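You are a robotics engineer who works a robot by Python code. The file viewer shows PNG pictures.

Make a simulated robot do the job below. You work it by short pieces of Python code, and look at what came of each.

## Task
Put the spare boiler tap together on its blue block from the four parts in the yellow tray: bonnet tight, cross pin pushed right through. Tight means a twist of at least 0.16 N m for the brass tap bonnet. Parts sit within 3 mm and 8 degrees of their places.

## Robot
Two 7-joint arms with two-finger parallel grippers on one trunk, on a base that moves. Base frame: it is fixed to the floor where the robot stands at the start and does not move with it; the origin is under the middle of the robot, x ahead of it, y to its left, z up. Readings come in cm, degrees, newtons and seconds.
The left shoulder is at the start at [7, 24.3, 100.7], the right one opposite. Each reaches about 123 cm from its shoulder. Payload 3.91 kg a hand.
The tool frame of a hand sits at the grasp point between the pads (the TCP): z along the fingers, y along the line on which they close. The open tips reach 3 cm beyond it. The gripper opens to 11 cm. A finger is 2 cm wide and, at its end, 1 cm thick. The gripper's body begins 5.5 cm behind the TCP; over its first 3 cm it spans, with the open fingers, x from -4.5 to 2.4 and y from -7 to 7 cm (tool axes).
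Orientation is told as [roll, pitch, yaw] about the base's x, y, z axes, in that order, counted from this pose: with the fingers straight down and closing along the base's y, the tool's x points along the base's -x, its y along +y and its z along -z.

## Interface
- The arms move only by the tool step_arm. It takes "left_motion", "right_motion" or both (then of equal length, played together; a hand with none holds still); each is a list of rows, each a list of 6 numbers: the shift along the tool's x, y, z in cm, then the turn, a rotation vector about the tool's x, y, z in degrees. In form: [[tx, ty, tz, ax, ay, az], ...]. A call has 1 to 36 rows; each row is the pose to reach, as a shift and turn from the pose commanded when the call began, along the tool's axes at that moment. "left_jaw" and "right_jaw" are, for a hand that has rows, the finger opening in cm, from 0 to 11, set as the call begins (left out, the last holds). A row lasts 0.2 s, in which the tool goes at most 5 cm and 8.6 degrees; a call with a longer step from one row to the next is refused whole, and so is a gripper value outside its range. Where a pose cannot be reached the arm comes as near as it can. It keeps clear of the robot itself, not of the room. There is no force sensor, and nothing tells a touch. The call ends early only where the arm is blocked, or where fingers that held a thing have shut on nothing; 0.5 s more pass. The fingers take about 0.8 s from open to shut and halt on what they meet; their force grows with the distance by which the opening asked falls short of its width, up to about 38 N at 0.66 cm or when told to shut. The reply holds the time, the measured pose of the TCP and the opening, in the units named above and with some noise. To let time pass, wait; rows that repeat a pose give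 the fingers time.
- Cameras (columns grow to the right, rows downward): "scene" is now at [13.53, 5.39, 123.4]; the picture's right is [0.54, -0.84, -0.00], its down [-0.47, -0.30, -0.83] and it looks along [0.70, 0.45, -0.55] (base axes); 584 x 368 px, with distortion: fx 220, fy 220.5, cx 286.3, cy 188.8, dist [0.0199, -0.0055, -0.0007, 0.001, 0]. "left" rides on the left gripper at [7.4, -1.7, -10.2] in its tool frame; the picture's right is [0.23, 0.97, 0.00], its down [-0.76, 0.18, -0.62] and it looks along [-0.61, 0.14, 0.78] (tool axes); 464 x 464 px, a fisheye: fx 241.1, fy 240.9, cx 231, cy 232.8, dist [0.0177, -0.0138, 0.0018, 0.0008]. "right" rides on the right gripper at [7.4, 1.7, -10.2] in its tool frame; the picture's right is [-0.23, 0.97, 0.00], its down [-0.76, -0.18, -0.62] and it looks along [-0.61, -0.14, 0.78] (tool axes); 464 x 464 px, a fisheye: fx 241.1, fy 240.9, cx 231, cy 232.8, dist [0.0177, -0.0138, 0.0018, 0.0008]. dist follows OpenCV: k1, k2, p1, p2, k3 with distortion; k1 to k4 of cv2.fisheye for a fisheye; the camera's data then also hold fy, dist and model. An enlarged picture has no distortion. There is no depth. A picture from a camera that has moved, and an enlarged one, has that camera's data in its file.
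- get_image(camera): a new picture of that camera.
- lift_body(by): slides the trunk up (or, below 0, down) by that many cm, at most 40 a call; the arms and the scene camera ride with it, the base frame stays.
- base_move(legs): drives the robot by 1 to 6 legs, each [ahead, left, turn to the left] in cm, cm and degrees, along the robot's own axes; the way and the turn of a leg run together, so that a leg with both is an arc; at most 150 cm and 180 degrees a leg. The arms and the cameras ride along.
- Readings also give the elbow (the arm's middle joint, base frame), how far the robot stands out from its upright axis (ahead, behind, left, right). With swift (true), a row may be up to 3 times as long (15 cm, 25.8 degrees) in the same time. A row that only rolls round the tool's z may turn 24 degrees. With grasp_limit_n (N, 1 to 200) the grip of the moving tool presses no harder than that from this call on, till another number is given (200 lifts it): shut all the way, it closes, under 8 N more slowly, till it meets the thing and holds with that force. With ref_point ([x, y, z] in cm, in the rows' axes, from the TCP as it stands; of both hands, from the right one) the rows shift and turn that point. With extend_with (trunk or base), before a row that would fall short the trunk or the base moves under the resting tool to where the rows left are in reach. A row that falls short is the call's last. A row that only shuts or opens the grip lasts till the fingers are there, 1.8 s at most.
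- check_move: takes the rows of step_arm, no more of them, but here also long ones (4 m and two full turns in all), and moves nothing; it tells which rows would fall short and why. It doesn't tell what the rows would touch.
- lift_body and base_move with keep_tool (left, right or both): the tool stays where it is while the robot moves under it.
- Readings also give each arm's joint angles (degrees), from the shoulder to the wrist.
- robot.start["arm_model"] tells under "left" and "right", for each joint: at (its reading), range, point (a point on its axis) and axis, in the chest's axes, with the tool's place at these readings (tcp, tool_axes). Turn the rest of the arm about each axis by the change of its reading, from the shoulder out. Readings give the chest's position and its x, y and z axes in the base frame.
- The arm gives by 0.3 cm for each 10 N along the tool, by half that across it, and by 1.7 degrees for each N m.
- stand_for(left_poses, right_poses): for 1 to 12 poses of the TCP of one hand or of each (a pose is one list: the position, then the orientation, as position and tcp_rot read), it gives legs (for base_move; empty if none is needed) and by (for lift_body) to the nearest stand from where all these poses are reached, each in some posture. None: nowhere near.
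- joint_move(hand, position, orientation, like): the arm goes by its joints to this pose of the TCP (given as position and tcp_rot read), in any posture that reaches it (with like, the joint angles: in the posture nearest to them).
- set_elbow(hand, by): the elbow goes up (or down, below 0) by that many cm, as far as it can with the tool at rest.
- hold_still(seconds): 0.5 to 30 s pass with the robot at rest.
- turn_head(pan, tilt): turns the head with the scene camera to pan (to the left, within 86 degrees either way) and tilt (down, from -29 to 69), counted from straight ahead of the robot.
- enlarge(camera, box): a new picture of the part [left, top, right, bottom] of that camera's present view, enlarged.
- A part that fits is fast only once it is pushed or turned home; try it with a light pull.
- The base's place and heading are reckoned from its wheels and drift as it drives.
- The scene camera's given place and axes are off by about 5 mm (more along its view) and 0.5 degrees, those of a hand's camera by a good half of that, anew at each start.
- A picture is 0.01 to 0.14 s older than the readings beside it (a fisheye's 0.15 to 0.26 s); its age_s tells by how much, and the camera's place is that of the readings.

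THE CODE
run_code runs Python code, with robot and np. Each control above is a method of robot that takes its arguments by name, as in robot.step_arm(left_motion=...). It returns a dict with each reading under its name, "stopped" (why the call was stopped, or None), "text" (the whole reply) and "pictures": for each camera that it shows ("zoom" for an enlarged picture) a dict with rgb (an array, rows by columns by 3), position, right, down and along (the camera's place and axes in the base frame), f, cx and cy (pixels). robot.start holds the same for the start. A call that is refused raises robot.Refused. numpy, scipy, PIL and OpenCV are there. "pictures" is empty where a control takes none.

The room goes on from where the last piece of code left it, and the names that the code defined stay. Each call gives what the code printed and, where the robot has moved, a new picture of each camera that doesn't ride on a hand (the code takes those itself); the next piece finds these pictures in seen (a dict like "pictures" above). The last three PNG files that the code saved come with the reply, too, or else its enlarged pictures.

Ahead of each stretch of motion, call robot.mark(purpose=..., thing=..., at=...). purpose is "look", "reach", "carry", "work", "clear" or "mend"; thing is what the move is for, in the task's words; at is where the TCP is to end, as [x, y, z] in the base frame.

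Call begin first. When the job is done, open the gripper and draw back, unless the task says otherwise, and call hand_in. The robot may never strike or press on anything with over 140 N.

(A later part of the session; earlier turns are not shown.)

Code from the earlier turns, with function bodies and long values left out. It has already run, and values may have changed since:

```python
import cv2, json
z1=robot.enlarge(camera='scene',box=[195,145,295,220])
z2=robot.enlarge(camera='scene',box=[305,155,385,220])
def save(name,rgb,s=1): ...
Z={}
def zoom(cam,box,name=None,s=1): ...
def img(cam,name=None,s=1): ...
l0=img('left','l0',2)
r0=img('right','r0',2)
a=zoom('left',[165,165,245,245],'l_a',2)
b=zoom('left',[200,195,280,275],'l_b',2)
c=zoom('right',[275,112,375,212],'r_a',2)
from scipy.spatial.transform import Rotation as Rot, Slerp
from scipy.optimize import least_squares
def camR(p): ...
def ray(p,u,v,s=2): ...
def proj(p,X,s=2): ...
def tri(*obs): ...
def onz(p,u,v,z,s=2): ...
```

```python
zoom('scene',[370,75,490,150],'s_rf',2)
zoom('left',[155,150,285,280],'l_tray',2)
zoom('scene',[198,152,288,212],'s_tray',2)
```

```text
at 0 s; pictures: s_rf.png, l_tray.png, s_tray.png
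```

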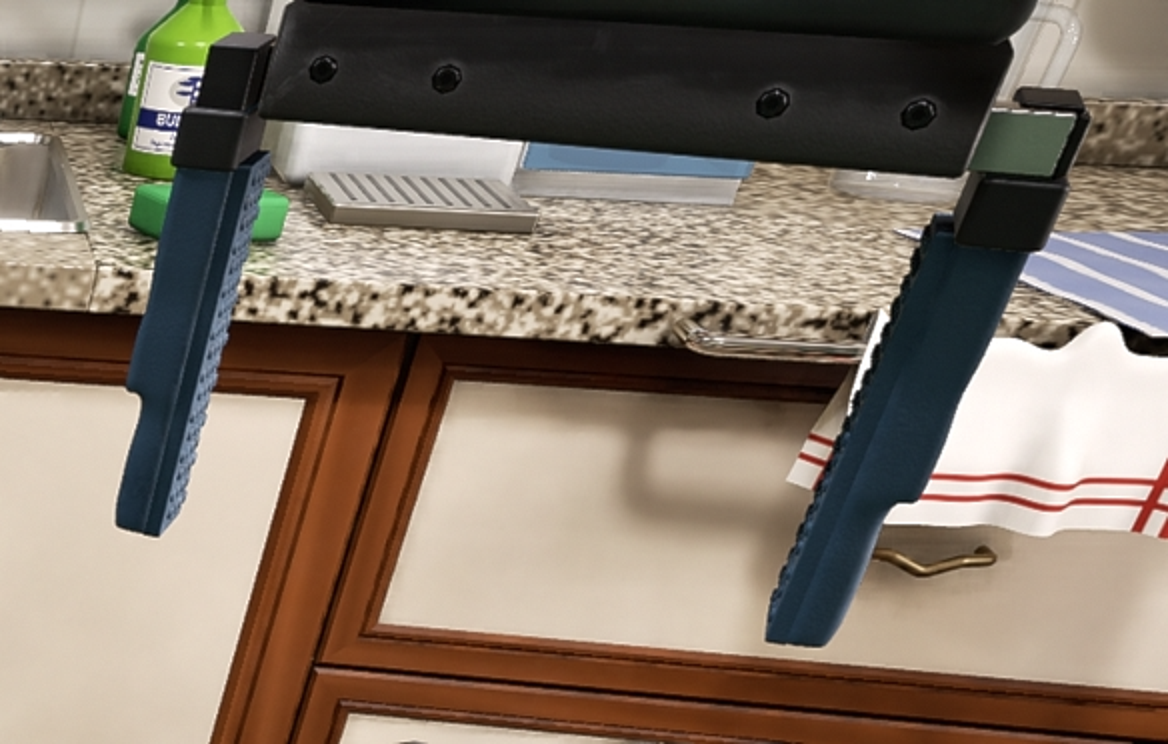

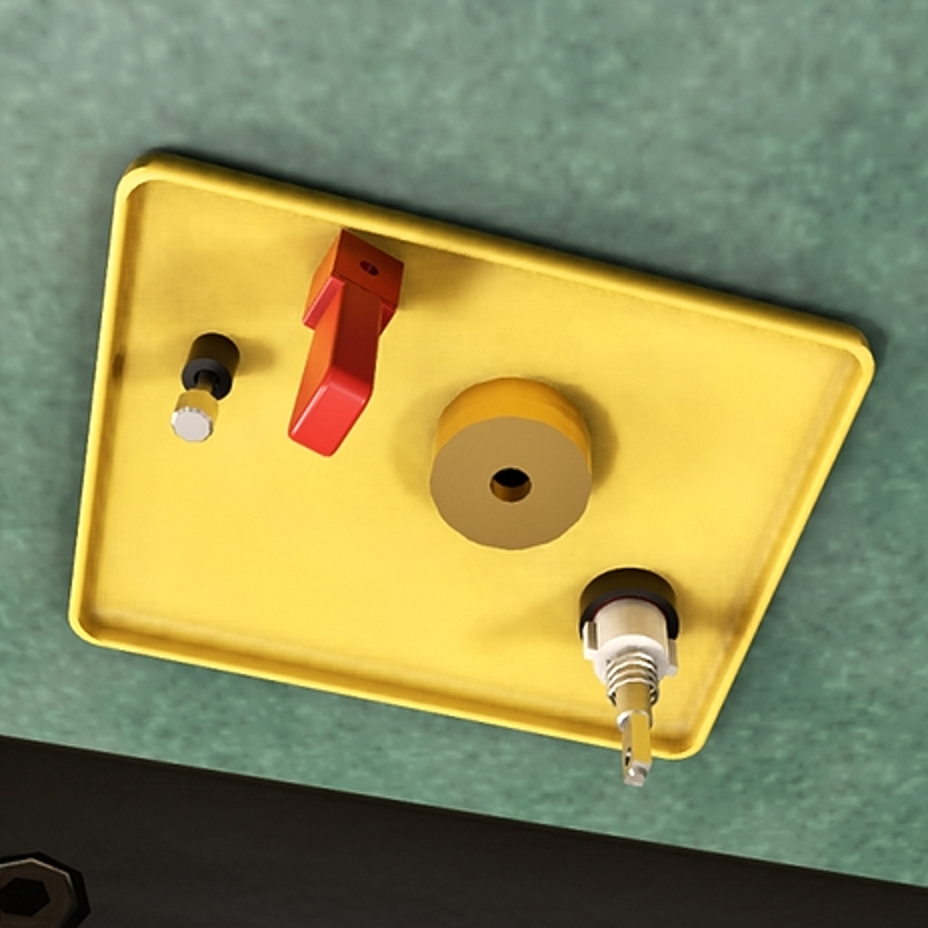

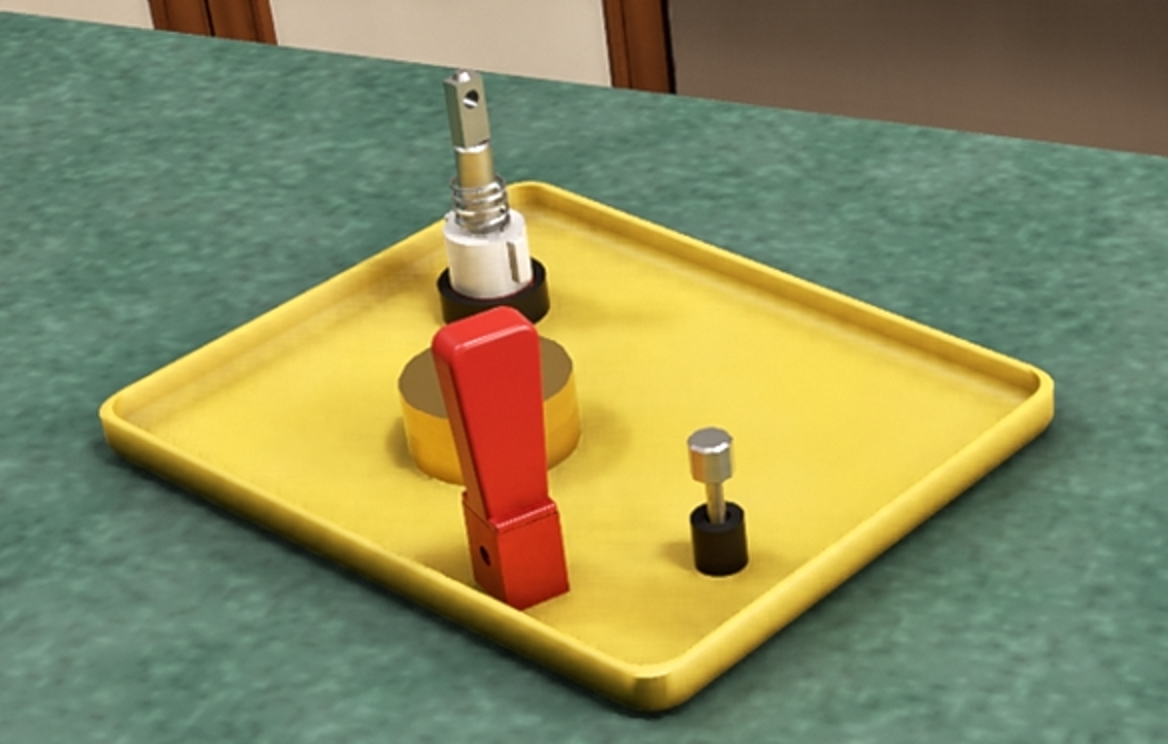

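```python
R0=np.diag([-1.,1,-1])
def rpy2R(r): return Rot.from_euler('xyz',r,degrees=True).as_matrix()@R0
def R2rpy(R): return Rot.from_matrix(R@R0).as_euler('xyz',degrees=True)
S=robot.start
PL0,RL0=np.array(S['left_position']),rpy2R(S['left_tcp_rot'])
PR0,RR0=np.array(S['right_position']),rpy2R(S['right_tcp_rot'])
def toolray(p,u,v,P,R,s=2):
    o,d=ray(p,u,v,s); return R.T@(o-P),R.T@d
def hit(o,d,ax,val): return o+d*(val-o[ax])/d[ax]
print('cam in tool',RL0.T@(l0['position']-PL0),RL0.T@camR(l0))
print('cam in tool',RR0.T@(r0['position']-PR0),RR0.T@camR(r0))
for n,u,v,y in [('l_f1',729,234,-5.5),('l_f1',730,440,-5.5),('l_f2',205,149,5.5),('l_f2',113,320,5.5)]:
    o,d=toolray(n,u,v,PL0,RL0); print(n,hit(o,d,1,y),hit(o,d,2,3))
for x in (1,-1):
  for y in (5.5,-5.5):
    print(x,y,proj('s_lf',PL0+RL0@[x,y,3]),proj('s_rf',PR0+RR0@[x,y,3]))
zoom('right',[70,190,170,290],'r_f1',2)
zoom('right',[290,150,390,250],'r_f2',2)
zoom('left',[10,130,100,250],'l_blk',2)
```

```text
cam in tool [  7.548  -1.578 -10.304] [[ 0.228 -0.759 -0.609]
 [ 0.974  0.176  0.144]
 [-0.002 -0.626  0.78 ]]
cam in tool [  7.421   1.767 -10.237] [[-0.226 -0.761 -0.608]
 [ 0.974 -0.176 -0.142]
 [ 0.001 -0.624  0.782]]
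l_f1 [ 1.105 -5.5    3.325] [ 1.259 -5.407  3.   ]
l_f1 [-0.907 -5.5    3.331] [-0.701 -5.405  3.   ]
l_f2 [1.386 5.5   2.627] [1.208 5.704 3.   ]
l_f2 [-0.495  5.5    2.642] [-0.717  5.696  3.   ]
1 5.5 [[359.358 603.786]] [[131.788 557.821]]
1 -5.5 [[686.295 695.316]] [[732.364 662.915]]
-1 5.5 [[456.755 580.647]] [[152.868 531.991]]
-1 -5.5 [[784.121 667.087]] [[736.228 630.682]]
at 0 s; pictures: r_f1.png, r_f2.png, l_blk.png
```

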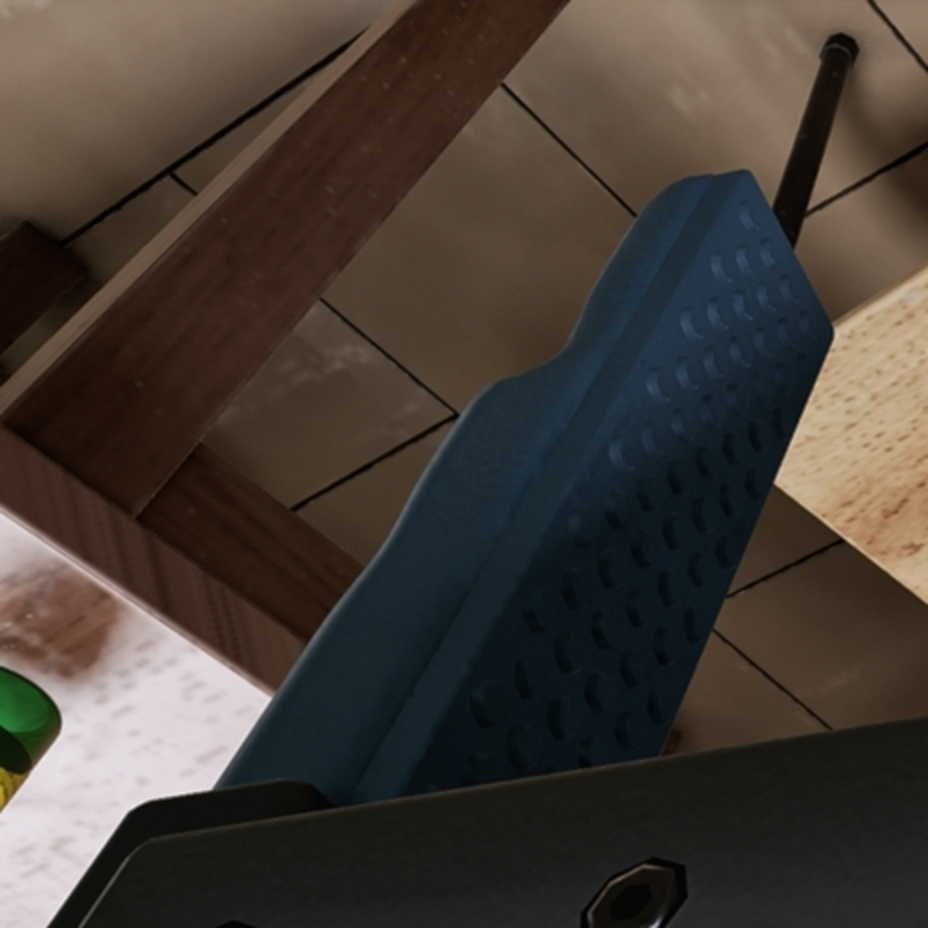

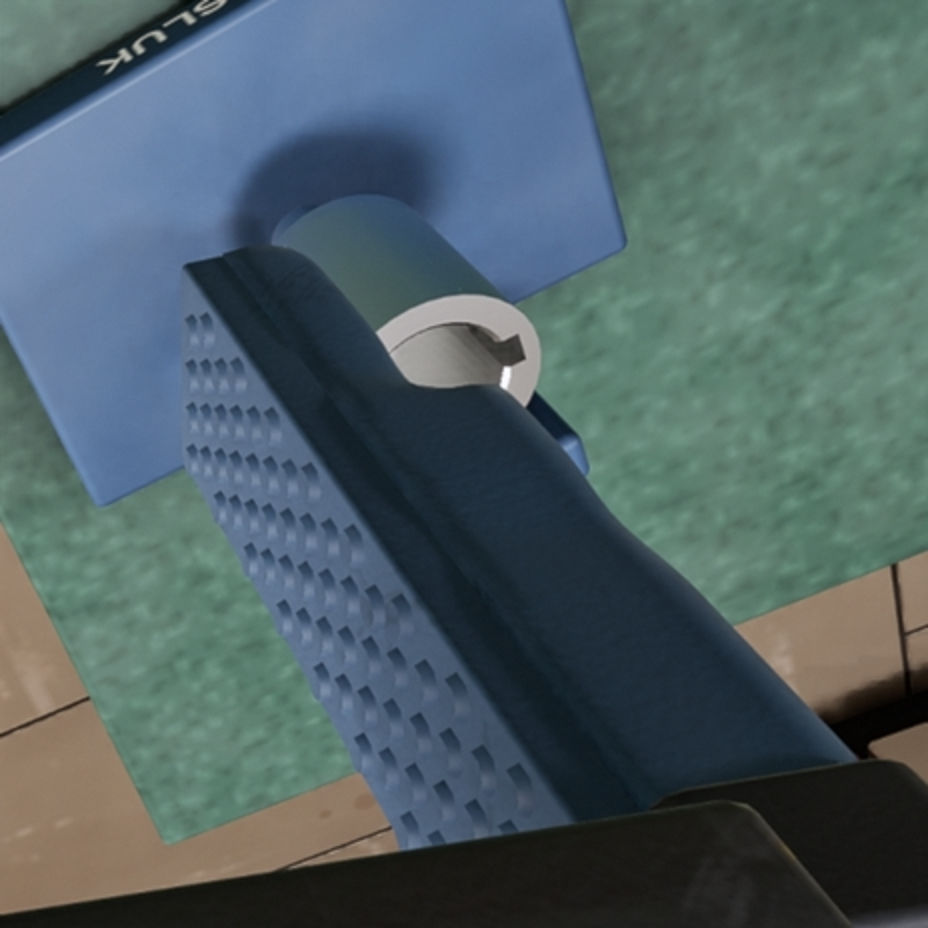

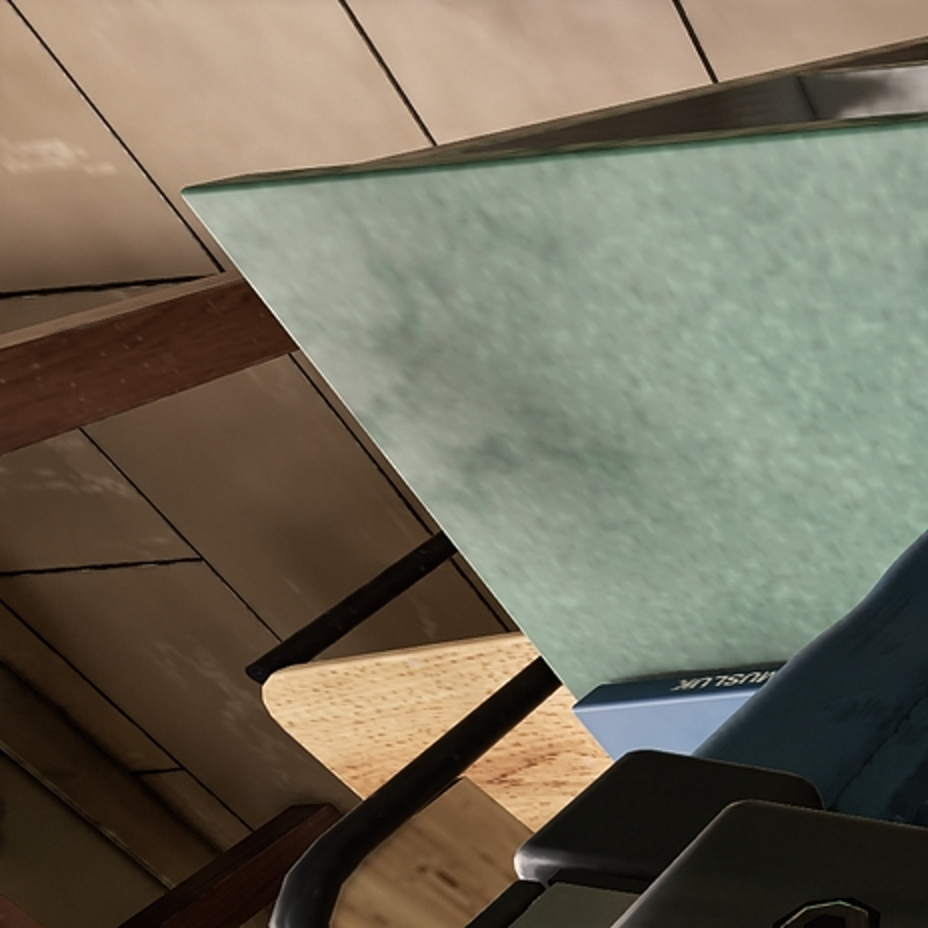

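```python
for i in range(2):
    g=robot.get_image(camera='left'); print(g['text'],g.keys(),g['pictures']['left']['position'],g['pictures']['left']['right'])
zoom('scene',[330,160,400,290],'s_tab',2)
zoom('right',[180,30,260,110],'r_tab',2)
zoom('scene',[20,135,160,215],'s_tab2',2)
```

```text
taken dict_keys(['stopped', 'text', 'taken', 'pictures']) [ 32.2   55.22 122.05] [-0.228  0.974  0.   ]
taken dict_keys(['stopped', 'text', 'taken', 'pictures']) [ 32.2   55.22 122.05] [-0.228  0.974  0.   ]
at 0 s; pictures: s_tab.png, r_tab.png, s_tab2.png
```

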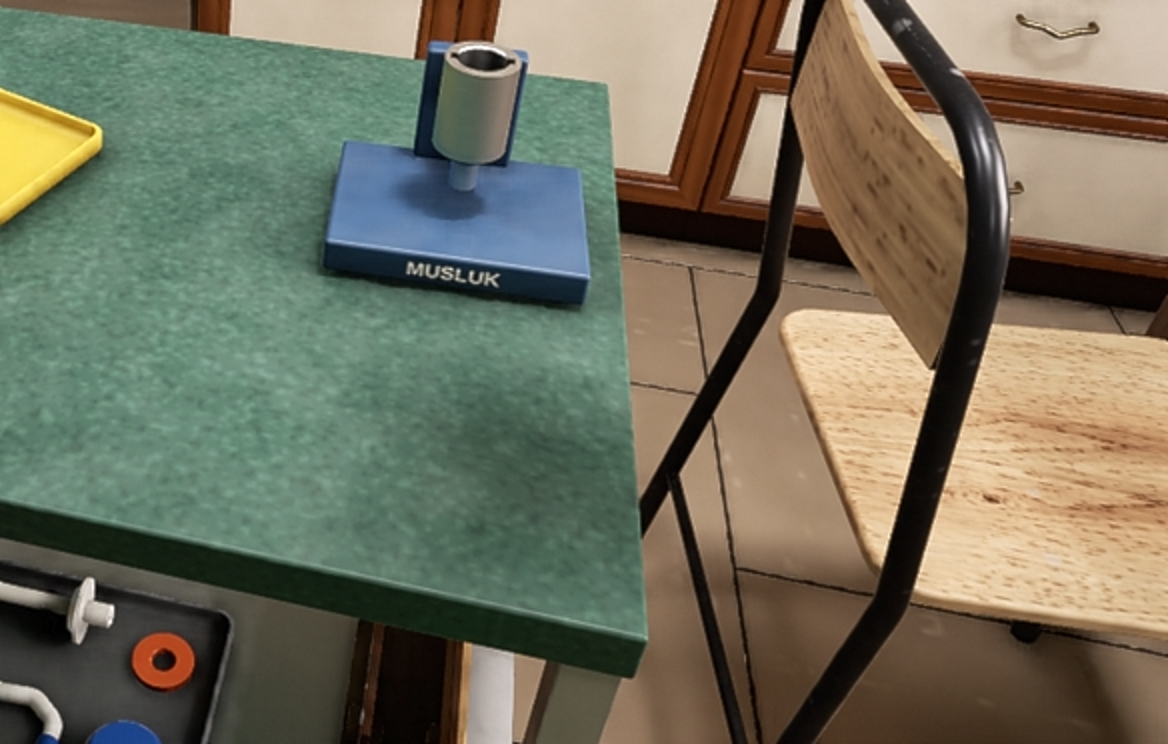

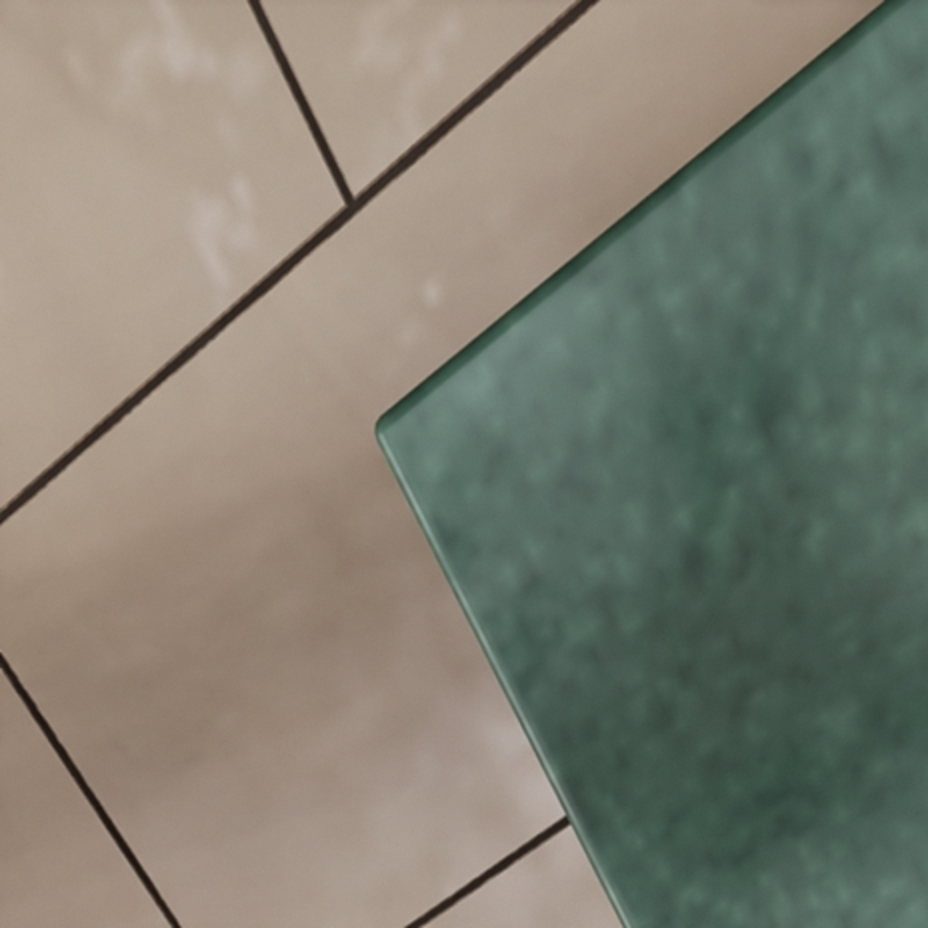

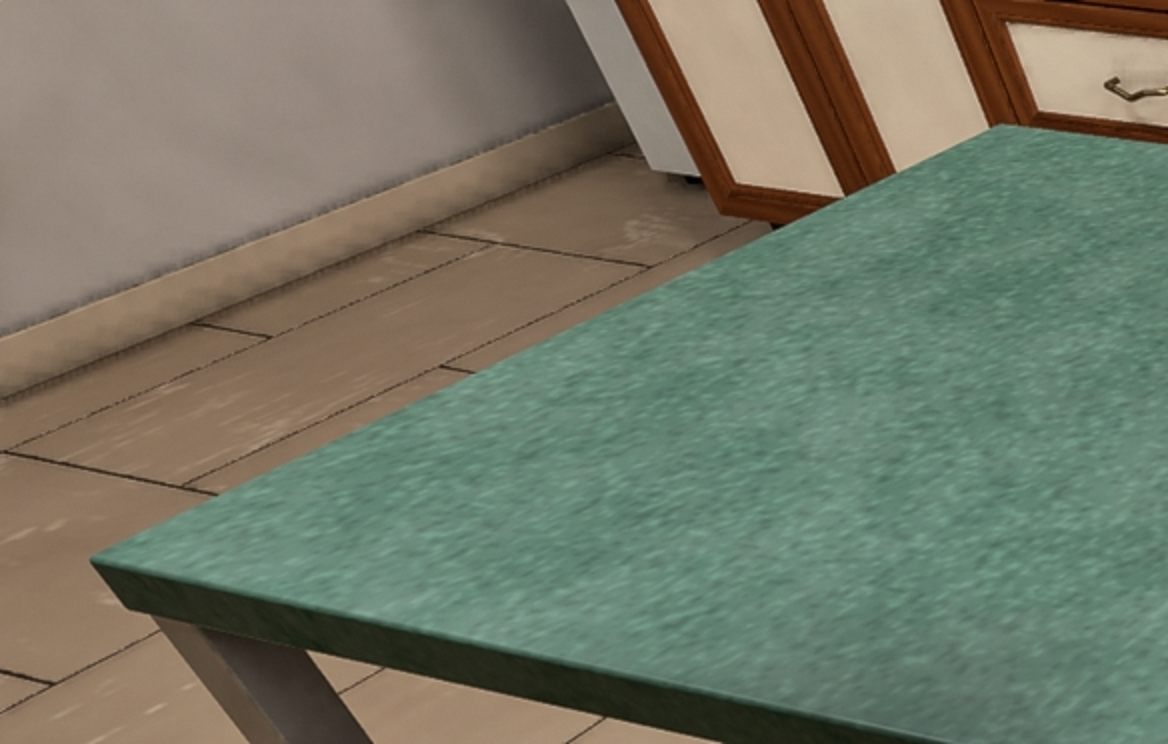

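```python
def orth(M):
    U,_,V=np.linalg.svd(M); return U@V
# nominal mounts (symmetrised from both hands)
Ml=RL0.T@camR(l0); Mr=RR0.T@camR(r0)
F=np.diag([1,-1,1.]); G=np.diag([-1,1,1.])
Mn=orth((Ml+F@Mr@G)/2)
MOUNT={'left':(np.array([7.44,-1.69,-10.24]),Mn),'right':(np.array([7.44,1.69,-10.24]),F@Mn@G)}
def camof(n): return {'l':'left','r':'right','s':'scene','z':'scene'}[n[0]]
def toolpose(n):
    p=Z[n] if isinstance(n,str) else n[1]; c=camof(n) if isinstance(n,str) else n[0]
    t,M=MOUNT[c]; R=camR(p)@M.T; return np.array(p['position'])-R@t,R
CAL={c:np.zeros(6) for c in('left','right','scene')}
def cor(n,cal=None):
    p=dict(Z[n]); c=(cal or CAL)[camof(n)]; R=camR(p)
    p['position']=p['position']+R@c[:3]; R=R@Rot.from_rotvec(c[3:],degrees=True).as_matrix()
    p['right'],p['down'],p['along']=R.T; return p
def angres(p,u,v,s,X):
    o,d=ray(p,u,v,s); e=(X-o)/np.linalg.norm(X-o)
    a=np.cross(d,p['down']);a/=np.linalg.norm(a);b=np.cross(d,a)
    return np.array([e@a,e@b])
OBS=[('pin','s_handle',845,355),('pin','l_a',183,507),('pin','r_b',484,726),
('stemtop','s_stem',493,143),('stemtop','l_b',513,746),
('stemhole','s_stem',510,199),('stemhole','l_b',496,709),('stemhole','r_b',897,821),
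('hhole','s_handle',423,576),('hhole','l_a',476,245),
('hc1','s_handle',447,537),('hc1','l_a',414,254),('hc1','r_b',626,523),
('hc2','s_handle',583,641),('hc2','r_b',500,616),
('bon','s_handle',424,237),('bon','l_a',711,604),('bon','r_b',684,697),
('slot','s_body',512,167),('slot','r_a',622,661),
('bFL','z2',148,268,1),('bFL','r_a',622,168),
('bFR','z2',411,304,1),('bFR','r_a',45,505),('bFR','l_blk',574,709),
('bBR','z2',402,198,1),('bBR','r_a',205,815),
('bBL','z2',167,170,1),('bBL','r_a',725,560),
('tFR','s_tab',647,638),('tFR','r_tab',376,431),('tFR','l_blk',183,192),
('tBR','s_tab',607,83),('tBR','r_f2',166,845),
('tFL','s_tab2',91,558),('tBL','s_tab2',1001,124),
('fl1','r_tab',352,208),('fl1','r0',311,153),
]
FOBS=[('l0',(1,-1),'l_f1',729,234),('l0',(-1,-1),'l_f1',730,440),('l0',(1,1),'l_f2',205,149),('l0',(-1,1),'l_f2',113,320),
('l0',(1,1),'s_lf',432,575),('l0',(-1,1),'s_lf',524,553),('l0',(1,-1),'s_lf',759,663),
('r0',(1,-1),'r_f1',749,168),('r0',(-1,-1),'r_f1',835,334),('r0',(1,1),'r_f2',183,264),('r0',(-1,1),'r_f2',184,468),
('r0',(1,1),'s_rf',159,537),('r0',(1,-1),'s_rf',765,642)]
PRI={'left':[.3,.3,.3,.3,.3,.3],'right':[.3,.3,.3,.3,.3,.3],'scene':[.5,.5,.8,.5,.5,.5]}
def BA(OBS,FOBS,levels,verbose=True):
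    names=sorted({o[0] for o in OBS if o[0]!='fl1'}); X0=[]
    for n in names:
        ob=[o[1:] for o in OBS if o[0]==n]
        X0.append(tri(*ob)[0] if len(ob)>1 else onz(*ob[0][:3],77))
    def unpack(x):
        return {'left':x[:6],'right':x[6:12],'scene':x[12:18]},x[18:21],dict(zip(names,x[21:].reshape(-1,3)))
    def res(x,pr=False):
        cal,fg,X=unpack(x); r=[]; C={}
        def cc(n):
            if n not in C: C[n]=cor(n,cal)
            return C[n]
        for o in OBS:
            if o[0] not in X: continue
            e=angres(cc(o[1]),o[2],o[3],o[4] if len(o)>4 else 2,X[o[0]])/0.001; r+=list(e)
            if pr: print(o[:2],e)
        for h,(a,b),n,u,v in FOBS:
            P,R=toolpose(h); e=angres(cc(n),u,v,2,P+R@(fg*[a,b,1]))/0.0015; r+=list(e)
            if pr: print(h,a,b,n,e)
        for c in cal: r+=list(cal[c]/PRI[c])
        r+=list((fg-[.98,5.53,3])/[.05,.06,.06])
        for L in levels:
            z=np.array([X[k][2] for k in L]); r+=list((z-z.mean())/.05)
        return np.array(r)
    sol=least_squares(res,np.r_[np.zeros(18),1,5.5,3,np.ravel(X0)])
    if verbose: res(sol.x,True)
    sd=np.sqrt(np.diag(np.linalg.inv(sol.jac.T@sol.jac)))
    return unpack(sol.x),unpack(sd)
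(CAL,FG,X),(sc,sf,sX)=BA(OBS,FOBS,[['tFR','tBR','tFL','tBL'],['bFL','bFR','bBR','bBL']])
print(CAL,FG);print(sc)
for k in X: print(k,X[k],sX[k])
```

```text
('pin', 's_handle') [-0.159 -0.07 ]
('pin', 'l_a') [-0.051 -0.064]
('pin', 'r_b') [-0.078  0.085]
('stemtop', 's_stem') [ 0.101 -0.126]
('stemtop', 'l_b') [ 0.041 -0.084]
('stemhole', 's_stem') [0.084 0.251]
('stemhole', 'l_b') [-0.034 -0.085]
('stemhole', 'r_b') [0.219 0.223]
('hhole', 's_handle') [-0.106  0.093]
('hhole', 'l_a') [-0.043  0.077]
('hc1', 's_handle') [-0.528  0.14 ]
('hc1', 'l_a') [-0.05  0.7 ]
('hc1', 'r_b') [-0.296 -0.614]
('hc2', 's_handle') [0.087 0.11 ]
('hc2', 'r_b') [0.103 0.038]
('bon', 's_handle') [-0.162  0.219]
('bon', 'l_a') [-0.121 -0.084]
('bon', 'r_b') [0.115 0.291]
('slot', 's_body') [0.162 0.117]
('slot', 'r_a') [0.11  0.005]
('bFL', 'z2') [-0.654 -0.481]
('bFL', 'r_a') [-0.52  -0.029]
('bFR', 'z2') [ 0.379 -0.542]
('bFR', 'r_a') [-0.131 -0.346]
('bFR', 'l_blk') [0.355 0.071]
('bBR', 'z2') [ 1.114 -0.083]
('bBR', 'r_a') [ 0.596 -0.281]
('bBL', 'z2') [-0.143  0.759]
('bBL', 'r_a') [0.091 0.299]
('tFR', 's_tab') [-0.18  -0.235]
('tFR', 'r_tab') [-0.075  0.255]
('tFR', 'l_blk') [-0.094 -0.508]
('tBR', 's_tab') [-0.298 -0.31 ]
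('tBR', 'r_f2') [-0.253 -0.039]
('tFL', 's_tab2') [ 0. -0.]
('tBL', 's_tab2') [ 0. -0.]
l0 1 -1 l_f1 [-0.215 -0.021]
l0 -1 -1 l_f1 [0.018 0.086]
l0 1 1 l_f2 [-0.058  0.522]
l0 -1 1 l_f2 [ 0.299 -0.762]
l0 1 1 s_lf [ 0.295 -0.057]
l0 -1 1 s_lf [ 0.211 -0.064]
l0 1 -1 s_lf [ 0.209 -0.386]
r0 1 -1 r_f1 [ 0.499 -0.073]
r0 -1 -1 r_f1 [-0.373 -0.452]
r0 1 1 r_f2 [-0.001 -0.661]
r0 -1 1 r_f2 [-0.078  1.262]
r0 1 1 s_rf [-0.405  0.165]
r0 1 -1 s_rf [0.316 0.382]
{'left': array([-0.024,  0.188,  0.027,  0.07 , -0.068, -0.216]), 'right': array([ 0.158,  0.025, -0.446, -0.053,  0.013, -0.122]), 'scene': array([-0.541,  0.537, -0.68 , -0.152, -0.478, -0.228])} [0.982 5.559 3.014]
{'left': array([0.039, 0.056, 0.094, 0.153, 0.119, 0.079]), 'right': array([0.047, 0.065, 0.096, 0.2  , 0.147, 0.076]), 'scene': array([0.173, 0.157, 0.082, 0.169, 0.141, 0.074])}
bBL [79.097 32.099 78.33 ] [0.19  0.119 0.179]
bBR [83.986 18.137 78.349] [0.215 0.093 0.18 ]
bFL [68.542 28.336 78.342] [0.143 0.09  0.176]
bFR [73.508 14.42  78.345] [0.156 0.071 0.174]
bon [61.854 60.898 78.675] [0.136 0.108 0.176]
hc1 [55.362 54.052 79.123] [0.114 0.084 0.155]
hc2 [57.166 53.49  76.301] [0.14  0.168 0.211]
hhole [55.651 55.098 77.819] [0.125 0.089 0.173]
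pin [60.693 50.728 80.591] [0.117 0.082 0.149]
slot [75.519 24.831 88.551] [0.152 0.093 0.176]
stemhole [67.716 66.199 84.212] [0.149 0.119 0.175]
stemtop [67.823 66.528 85.033] [0.202 0.133 0.21 ]
tBL [ 64.545 134.965  75.746] [0.401 0.863 0.193]
tBR [100.856  20.563  75.747] [0.371 0.141 0.194]
tFL [ 17.051 119.858  75.746] [0.225 0.642 0.193]
tFR [53.414  5.482 75.744] [0.129 0.065 0.179]
at 0 s; pictures: none, as the robot has not moved
```

```python
def T(*obs): return tri(*[(cor(o[0]),)+tuple(o[1:]) for o in obs])
def Oz(n,u,v,z,s=2): return onz(cor(n),u,v,z,s)
def onaxis(n,u,v,xy,s=2):
    "height and lateral distance where ray passes vertical axis"
    o,d=ray(cor(n),u,v,s); t=((np.array(xy[:2])-o[:2])@d[:2])/(d[:2]@d[:2]); P=o+t*d
    return round(P[2],2), round(float((d[0]*(P[1]-xy[1])-d[1]*(P[0]-xy[0]))/np.linalg.norm(d[:2])),3)
def circ(P):
    P=np.array(P)[:,:2]; s=least_squares(lambda x:np.linalg.norm(P-x[:2],axis=1)-x[2],np.r_[P.mean(0),1]); return s.x,np.abs(s.fun).max()
print('body outer',circ([Oz('s_body',u,v,88.55) for u,v in[(489,168),(780,195),(620,113),(655,251),(540,226),(740,143)]]))
print('body inner',circ([Oz('s_body',u,v,88.55) for u,v in[(534,160),(732,203),(620,131),(650,229),(560,207)]]))
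sl=[Oz('s_body',u,v,88.55) for u,v in[(513,157),(511,177),(757,183),(757,204)]];print(sl)
d=(sl[0]+sl[1]-sl[2]-sl[3])/2;print(np.linalg.norm(d),np.degrees(np.arctan2(d[1],d[0])))
print('bonnet',circ([Oz('l_a',u,v,78.68) for u,v in[(576,600),(845,600),(712,491),(712,712)]]),circ([Oz('l_a',u,v,78.68) for u,v in[(676,604),(745,604),(711,576),(711,633)]]))
print('bonnet bottom',[np.linalg.norm((Oz('l_a',715,425,z)-X['bon'])[:2]) for z in(76,76.2,76.4)])
print('pin head',circ([Oz('l_a',u,v,80.5) for u,v in[(147,503),(219,505),(183,475),(183,535)]]))
print('pin',[onaxis('s_handle',u,v,X['pin']) for u,v in[(803,365),(888,365),(808,420),(893,420),(838,450),(870,450),(808,502),(911,502),(818,585),(917,585)]])
sx=X['stemtop']
print('stem',[onaxis('s_stem',u,v,sx) for u,v in[(455,162),(528,146),(474,290),(548,280),(479,320),(553,320),(468,368),(580,368),(454,460),(618,440),(468,560),(631,550),(442,570),(660,545),(456,635),(667,615)]])
print('handle',T(('s_handle',381,472),('l_a',524,309)),T(('s_handle',561,491),('l_a',366,332),('r_b',579,597)))
zoom('left',[222,222,266,266],'l_stem',2)
zoom('left',[180,172,224,216],'l_handle',2)
```

```text
body outer (array([76.107, 23.145,  2.138]), np.float64(0.04735883892291648))
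body inner (array([76.122, 23.168,  1.496]), np.float64(0.027860911595340987))
[array([75.814, 24.917, 88.55 ]), array([75.209, 24.714, 88.55 ]), array([77.012, 21.582, 88.55 ]), array([76.391, 21.369, 88.55 ])]
3.545258366073884 109.60564094473494
bonnet (array([61.87 , 60.887,  2.651]), np.float64(0.006198047468690238)) (array([61.866, 60.884,  0.682]), np.float64(0.00048215875447432666))
bonnet bottom [np.float64(2.4905397460759744), np.float64(2.6098609107370314), np.float64(2.729184535455843)]
pin head (array([60.713, 50.714,  0.66 ]), np.float64(0.0018612113508330586))
pin [(np.float64(80.5), 0.654), (np.float64(80.35), -0.617), (np.float64(79.49), 0.667), (np.float64(79.34), -0.612), (np.float64(78.89), 0.264), (np.float64(78.83), -0.22), (np.float64(77.99), 0.801), (np.float64(77.79), -0.766), (np.float64(76.41), 0.785), (np.float64(76.21), -0.737)]
stem [(np.float64(84.79), 0.621), (np.float64(84.93), -0.547), (np.float64(82.5), 0.63), (np.float64(82.53), -0.557), (np.float64(81.96), 0.624), (np.float64(81.8), -0.544), (np.float64(81.12), 0.913), (np.float64(80.87), -0.864), (np.float64(79.47), 1.363), (np.float64(79.47), -1.312), (np.float64(77.57), 1.393), (np.float64(77.37), -1.274), (np.float64(77.46), 1.836), (np.float64(77.4), -1.76), (np.float64(76.18), 1.78), (np.float64(76.04), -1.718)]
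handle (array([56.053, 56.149, 79.093]), [0.01, 0.01]) (array([57.173, 53.481, 79.152]), [0.04, 0.05, 0.09])
at 0 s; pictures: l_stem.png, l_handle.png
```

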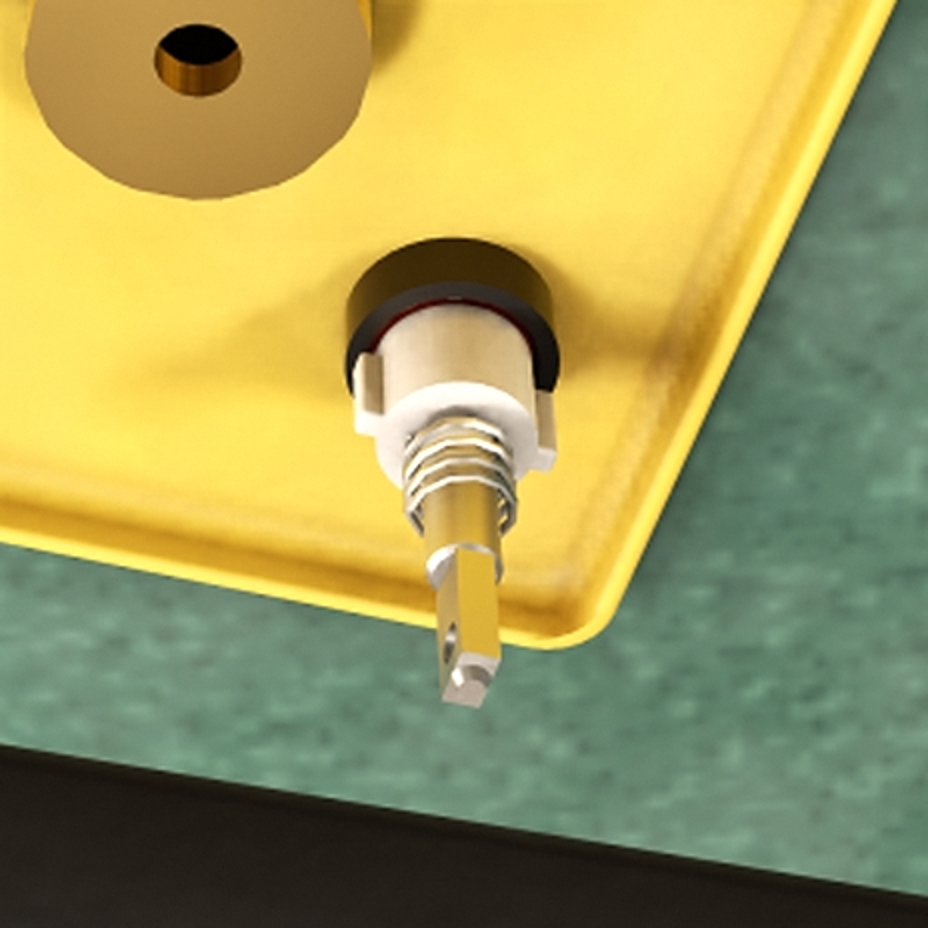

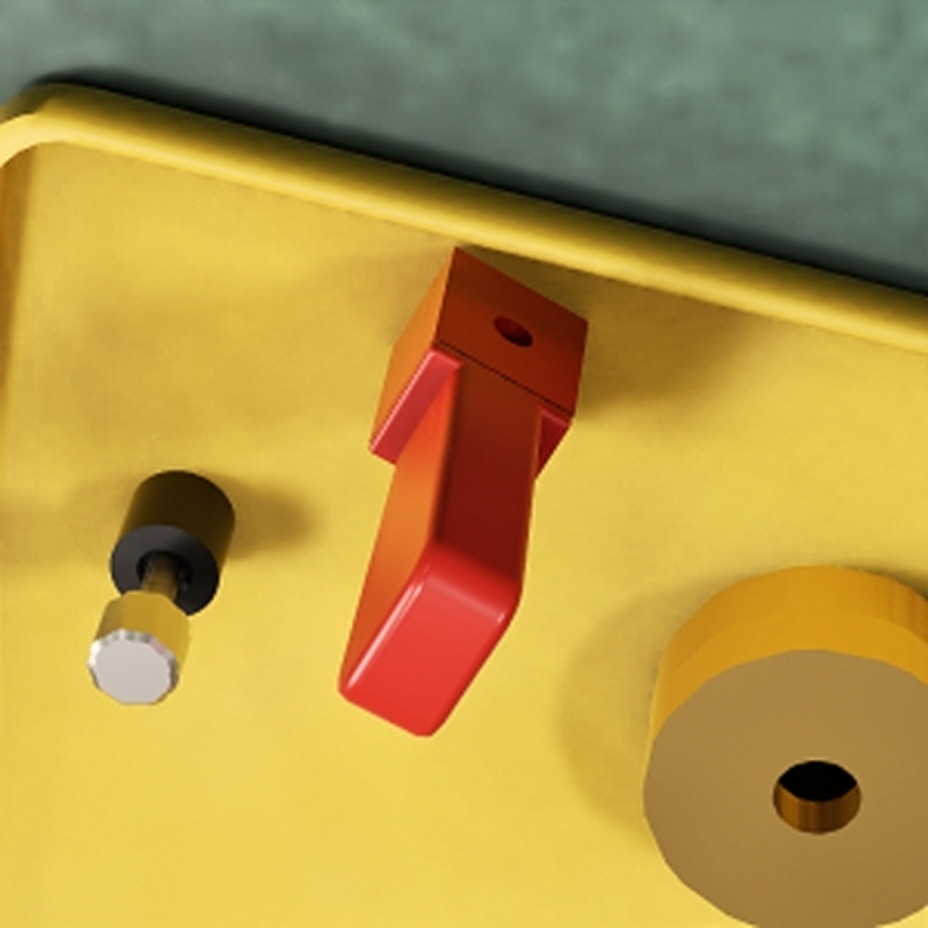

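```python
def ang(d): return round(float(np.degrees(np.arctan2(d[1],d[0]))),2)
rb=[Oz('l_stem',u,v,79.47) for u,v in[(361,412),(356,432),(558,451),(552,471)]]
print(rb,np.mean(rb,0),ang(rb[2]+rb[3]-rb[0]-rb[1]),np.linalg.norm(rb[2]+rb[3]-rb[0]-rb[1])/2,np.linalg.norm(rb[0]-rb[1]))
tp=[Oz('l_stem',u,v,84.85) for u,v in[(458,652),(501,661),(481,709),(441,700)]]
print(tp,np.mean(tp,0),[ (ang(tp[(i+1)%4]-tp[i]),np.linalg.norm(tp[(i+1)%4]-tp[i])) for i in range(4)])
hc=[Oz('l_handle',u,v,79.12) for u,v in[(371,438),(438,340),(574,417)]]
print(hc,[(ang(hc[i]-hc[1]),np.linalg.norm(hc[i]-hc[1])) for i in(0,2)],(hc[0]+hc[2])/2)
print('htop',T(('s_handle',424,152),('l_a',410,486)))
# forward kinematics
AM=S['arm_model']; CH=np.array(S['chest position']); CA=np.array(S['chest axes']).T
def fk(h,q,CH=CH,CA=CA,full=False):
    m=AM[h]; Rr=np.eye(3); t=np.zeros(3); pts=[]
    for i in range(7):
        a=np.array(m['axis'][i]);a/=np.linalg.norm(a);p=np.array(m['point'][i]); pts.append(CH+CA@(Rr@p+t))
        Ri=Rot.from_rotvec(a*np.radians(q[i]-m['at'][i])).as_matrix()
        t=t+Rr@(p-Ri@p); Rr=Rr@Ri
    P=CH+CA@(Rr@np.array(m['tcp'])+t); R=CA@Rr@np.array(m['tool_axes']).T
    return (P,orth(R),pts) if full else (P,orth(R))
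print(fk('left',S['left_joint angles']),fk('right',S['right_joint angles']))
def rel(P0,Rc,P,R): return list(map(float,np.r_[Rc.T@(np.array(P)-P0),Rot.from_matrix(Rc.T@R).as_rotvec(degrees=True)]))
def Rz(y): return rpy2R([0,0,y])
rows=[rel(PL0,RL0,[67.8,66.5,86],Rz(10)),rel(PL0,RL0,[76.1,23.15,100],Rz(19.6)),rel(PL0,RL0,[76.1,23.15,92],Rz(19.6)),rel(PL0,RL0,[76.1,23.15,92],Rz(120)),rel(PL0,RL0,[76.1,23.15,92],Rz(0)),rel(PL0,RL0,[76.1,23.15,92],Rz(-150))]
print(robot.check_move(left_motion=rows))
```

```text
[array([67.444, 64.82 , 79.47 ]), array([67.877, 64.845, 79.47 ]), array([67.508, 68.153, 79.47 ]), array([67.949, 68.179, 79.47 ])] [67.694 66.499 79.47 ] 88.83 3.334198564006382 0.43357518575649406
[array([67.264, 66.182, 84.85 ]), array([67.296, 66.86 , 84.85 ]), array([68.348, 66.838, 84.85 ]), array([68.303, 66.197, 84.85 ])] [67.803 66.519 84.85 ] [(87.34, np.float64(0.678218738351493)), (-1.17, np.float64(1.0523673426228985)), (-94.0, np.float64(0.6430048402999713)), (-179.2, np.float64(1.0389314319771183))]
[array([57.062, 53.427, 79.12 ]), array([55.347, 54.113, 79.12 ]), array([56.081, 56.131, 79.12 ])] [(-21.79, np.float64(1.8461257479847826)), (70.02, np.float64(2.1479381902089774))] [56.571 54.779 79.12 ]
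htop (array([56.548, 54.754, 84.914]), [0.07, 0.07])
(array([ 39.017,  56.342, 112.36 ]), array([[-1.   ,  0.001,  0.007],
       [ 0.001,  1.   ,  0.002],
       [-0.007,  0.002, -1.   ]])) (array([ 63.064,   6.7  , 111.187]), array([[-1.   , -0.001,  0.004],
       [-0.001,  1.   ,  0.003],
       [-0.004,  0.003, -1.   ]]))
{'stopped': None, 'text': 'every row is in reach', 'every row is in reach': '', 'pictures': {}}
at 0 s; pictures: scene
```

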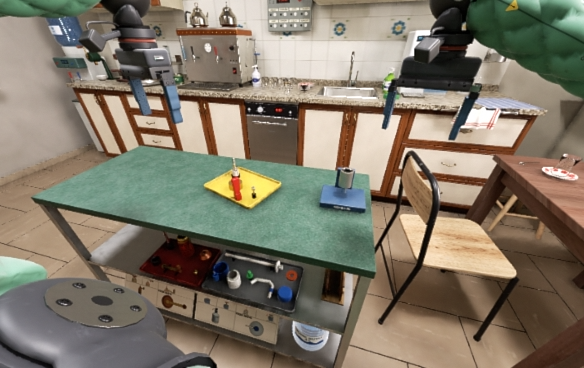

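```python
o1,d1=ray(cor('s0'),820,303)
for z in(80,84,88,92):
    P=o1+d1*(z-o1[2])/d1[2]; print(z,P,proj(cor('r0'),P))
o1,d1=ray(cor('s0'),872,375)
for z in(80,84,88,92):
    P=o1+d1*(z-o1[2])/d1[2]; print(z,P,proj(cor('r0'),P))
print(toolpose('l0')[0],R2rpy(toolpose('l0')[1]),toolpose('r0')[0],R2rpy(toolpose('r0')[1]))
TAP=np.array([76.11,23.15,88.55])
Rr=rpy2R([0,-25,100]); Pr=np.array([75,-1,103.])
t,M=MOUNT['right']; cp=Pr+Rr@t; print(cp,Rr[:,2])
p=dict(r0);p['position']=cp;p['right'],p['down'],p['along']=(Rr@M).T
print(proj(p,[TAP,TAP+[0,0,10],TAP+[0,0,-10]]))
print(robot.check_move(right_motion=[rel(PR0,RR0,Pr,Rr)])['text'])
```

```text
80 [125.171   9.359  80.   ] [[560.94  631.653]]
84 [114.77    8.992  84.   ] [[556.676 618.832]]
88 [104.37    8.625  88.   ] [[550.794 601.257]]
92 [93.969  8.258 92.   ] [[542.194 575.778]]
80 [96.533 -3.123 80.   ] [[440.522 525.046]]
84 [88.776 -2.338 84.   ] [[427.528 500.685]]
88 [81.019 -1.553 88.   ] [[409.779 467.074]]
92 [73.262 -0.768 92.   ] [[384.475 418.456]]
[ 39.635  56.904 111.805] [-0.069  0.02   0.047] [ 63.766   7.209 110.646] [ 0.031  0.18  -0.053]
[ 75.258 -12.196 109.136] [-0.073  0.416 -0.906]
[[443.671 438.809]
 [453.948 552.289]
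 [435.987 349.424]]
right hand would fall short: row 1 (row 1: joint 7 at its end (1 is at the shoulder); short by 4.7 cm and 31.0 degrees; another posture of the arm reaches the last pose; with extend_with the robot looks for a place from which the rows are in reach)
at 0 s; pictures: scene
```

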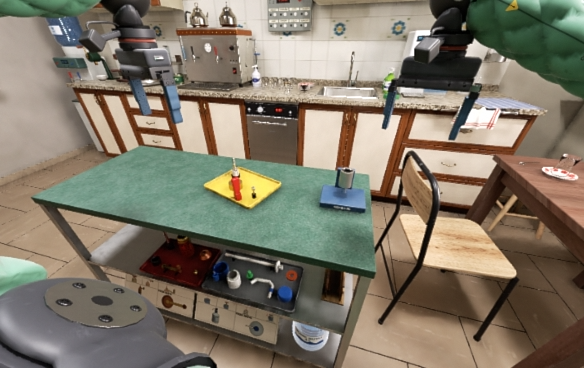

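```python
from scipy.ndimage import gaussian_filter1d
CMD={'left':[np.array([39.64,56.9,111.8]),Rz(0)],'right':[np.array([63.77,7.2,110.65]),Rz(0)]}
LAST={}
def plan(h,wps,v=22,w=32,blend=2.0,n=None,nmin=2):
    "smooth path through waypoints; returns list of poses"
    P=[CMD[h][0]]+[np.array(a,float) for a,_ in wps]; R=[CMD[h][1]]
    for _,b in wps: R.append(R[-1] if b is None else b)
    dur=[max(np.linalg.norm(P[i+1]-P[i])/v,np.degrees(Rot.from_matrix(R[i].T@R[i+1]).magnitude())/w,1e-4) for i in range(len(wps))]
    tt=np.r_[0,np.cumsum(dur)]; N=1500; ts=np.linspace(0,tt[-1],N)
    Pd=np.array([np.interp(ts,tt,np.array(P)[:,k]) for k in range(3)]).T
    Q=Slerp(tt,Rot.from_matrix(R))(np.clip(ts,0,tt[-1])).as_quat()
    for i in range(1,N):
        if Q[i]@Q[i-1]<0: Q[i]*=-1
    A=np.c_[Pd,Q]
    if len(wps)>1 and blend>0:
        sg=min(blend/v/tt[-1]*N,N/5); A=gaussian_filter1d(np.pad(A,((N-1,N-1),(0,0)),mode='reflect',reflect_type='odd'),sg,axis=0)[N-1:2*N-1]
    if n is None: n=int(min(36,max(nmin,np.ceil(tt[-1]/0.2/0.75))))
    u=np.linspace(0,1,1001); vel=np.clip(np.minimum(u,1-u)/0.25,0,1); s=np.cumsum(vel); s/=s[-1]
    out=[]
    for k in range(1,n+1):
        x=np.interp(k/n,u,s)*(N-1); a=np.array([np.interp(x,np.arange(N),A[:,j]) for j in range(7)])
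        out.append((a[:3],Rot.from_quat(a[3:]).as_matrix()))
    out[-1]=(P[-1],R[-1]); return out
def rowsof(h,path): return [rel(*CMD[h],P,R) for P,R in path]
def now(h='left'):
    return toolpose((h,robot.get_image(camera=h)['pictures'][h]))
def run(paths,**kw):
    global LAST
    r=robot.step_arm(**{h+'_motion':rowsof(h,p) for h,p in paths.items()},**kw); LAST=r
    for h,p in paths.items():
        CMD[h]=[p[-1][0].copy(),p[-1][1].copy()]
        P,R=now(h)
        print(h,'cmd',CMD[h][0],R2rpy(CMD[h][1]),'| cam',P,R2rpy(R),'| read',r[h+'_position'],r[h+'_tcp_rot'],'w',r[h+'_width'],'q',r[h+'_joint angles'])
    if r['stopped']: print('STOPPED',r['text'])
    return r
def go(wps,h='left',jaw=None,lim=None,**k):
    kw={}
    if jaw is not None: kw[h+'_jaw']=jaw
    if lim is not None: kw['grasp_limit_n']=lim
    return run({h:plan(h,wps,**k)},**kw)
def aim(R,h,uv,cp,target):
    t,M=MOUNT[h]; p=dict(r0);p['position']=np.zeros(3);p['right'],p['down'],p['along']=(R@M).T
    d=ray(p,*uv)[1]; e=np.array(target)-cp; e/=np.linalg.norm(e); ax=np.cross(d,e)
    R2=Rot.from_rotvec(ax/np.linalg.norm(ax)*np.arccos(d@e)).as_matrix()@R
    return cp-R2@t,R2
for yw in(40,50,60):
    Pr,Rr=aim(Rz(yw),'right',(520,420),np.array([73,-12,109.]),TAP+[0,0,3])
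    print(Pr,R2rpy(Rr),Rr[:,2],robot.check_move(right_motion=rowsof('right',plan('right',[(Pr,Rr)])))['text'])
```

```text
[ 75.582  -1.014 103.025] [ 30.836 -23.046  57.109] [-0.248  0.561 -0.79 ] every row is in reach
[ 75.629  -0.926 103.21 ] [ 24.312 -25.802  63.051] [-0.187  0.54  -0.82 ] right hand would fall short: row 15, 16 (row 15: joint 6, 7 at its end (1 is at the shoulder); short by 0.4 cm and 2.0 degrees; another posture of the arm reaches the last pose; with extend_with the robot looks for a place from which the rows are in reach)
[ 75.648  -0.837 103.394] [ 17.563 -27.854  69.249] [-0.124  0.523 -0.843] right hand would fall short: row 15, 16, 17 (row 15: joint 6, 7 at its end (1 is at the shoulder); short by 1.0 cm and 5.0 degrees; another posture of the arm reaches the last pose; with extend_with the robot looks for a place from which the rows are in reach)
at 0 s; pictures: scene
```

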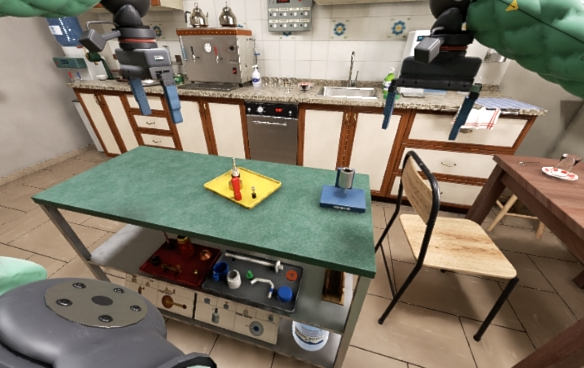

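```python
Pr,Rr=aim(Rz(36),'right',(520,420),np.array([73,-12,109.5]),TAP+[0,0,3])
robot.mark(purpose='reach',thing='tap stem with seat cup',at=[67.8,66.5,86.0])
pl=plan('left',[([67.8,66.52,95],Rz(-1.2)),([67.8,66.52,90],None)],n=14)
pr=plan('right',[(Pr,Rr)],n=14)
r=run({'left':pl,'right':pr},left_jaw=4.0)
print(r['text'])
img('left','l1',2);img('right','r1',2)
```

```text
left cmd [67.8  66.52 90.  ] [ 0.   0.  -1.2] | cam [67.616 66.175 90.366] [-0.018  0.025 -1.092] | read [67.67, 66.36, 90.06] [0.1, -0.1, -0.9] w 3.99 q [-19.6, 116.4, 7.8, 98.8, 113.0, -73.3, 10.9]
right cmd [ 75.548  -1.119 103.32 ] [ 33.16  -21.112  54.819] | cam [ 75.439  -1.214 103.398] [ 33.172 -21.04   54.621] | read [75.41, -1.3, 103.49] [33.2, -21.1, 54.6] w 11.0 q [79.9, 29.8, -55.1, 95.2, -66.7, 94.4, -170.9]
time_s: 4.0
left_position: [67.67, 66.36, 90.06]
left_tcp_rot: [0.1, -0.1, -0.9]
left_width: 3.99
left_joint angles: [-19.6, 116.4, 7.8, 98.8, 113.0, -73.3, 10.9]
left_elbow: [18.86, 72.78, 122.3]
right_position: [75.41, -1.3, 103.49]
right_tcp_rot: [33.2, -21.1, 54.6]
right_width: 11.0
right_joint angles: [79.9, 29.8, -55.1, 95.2, -66.7, 94.4, -170.9]
right_elbow: [55.22, -48.54, 94.21]
left joints allow a turn about the tool's z of: [180.0, -180.0]
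right joints allow a turn about the tool's z of: [360.0, 0.0]
trunk travel left (down, up): [-45.2, 48.8]
robot x, y, heading: [-0.01, 0.1, 0.0]
stands out: [86.9, 27.0, 81.7, 58.0]
chest position: [0.84, 0.27, 100.65]
chest axes: [[1.0, 0.0, -0.0087], [0.0, 1.0, -0.0029], [0.0087, 0.0029, 1.0]]
head pan, tilt: [32.5, 33.1]
at 4 s; pictures: scene, l1.png, r1.png
```

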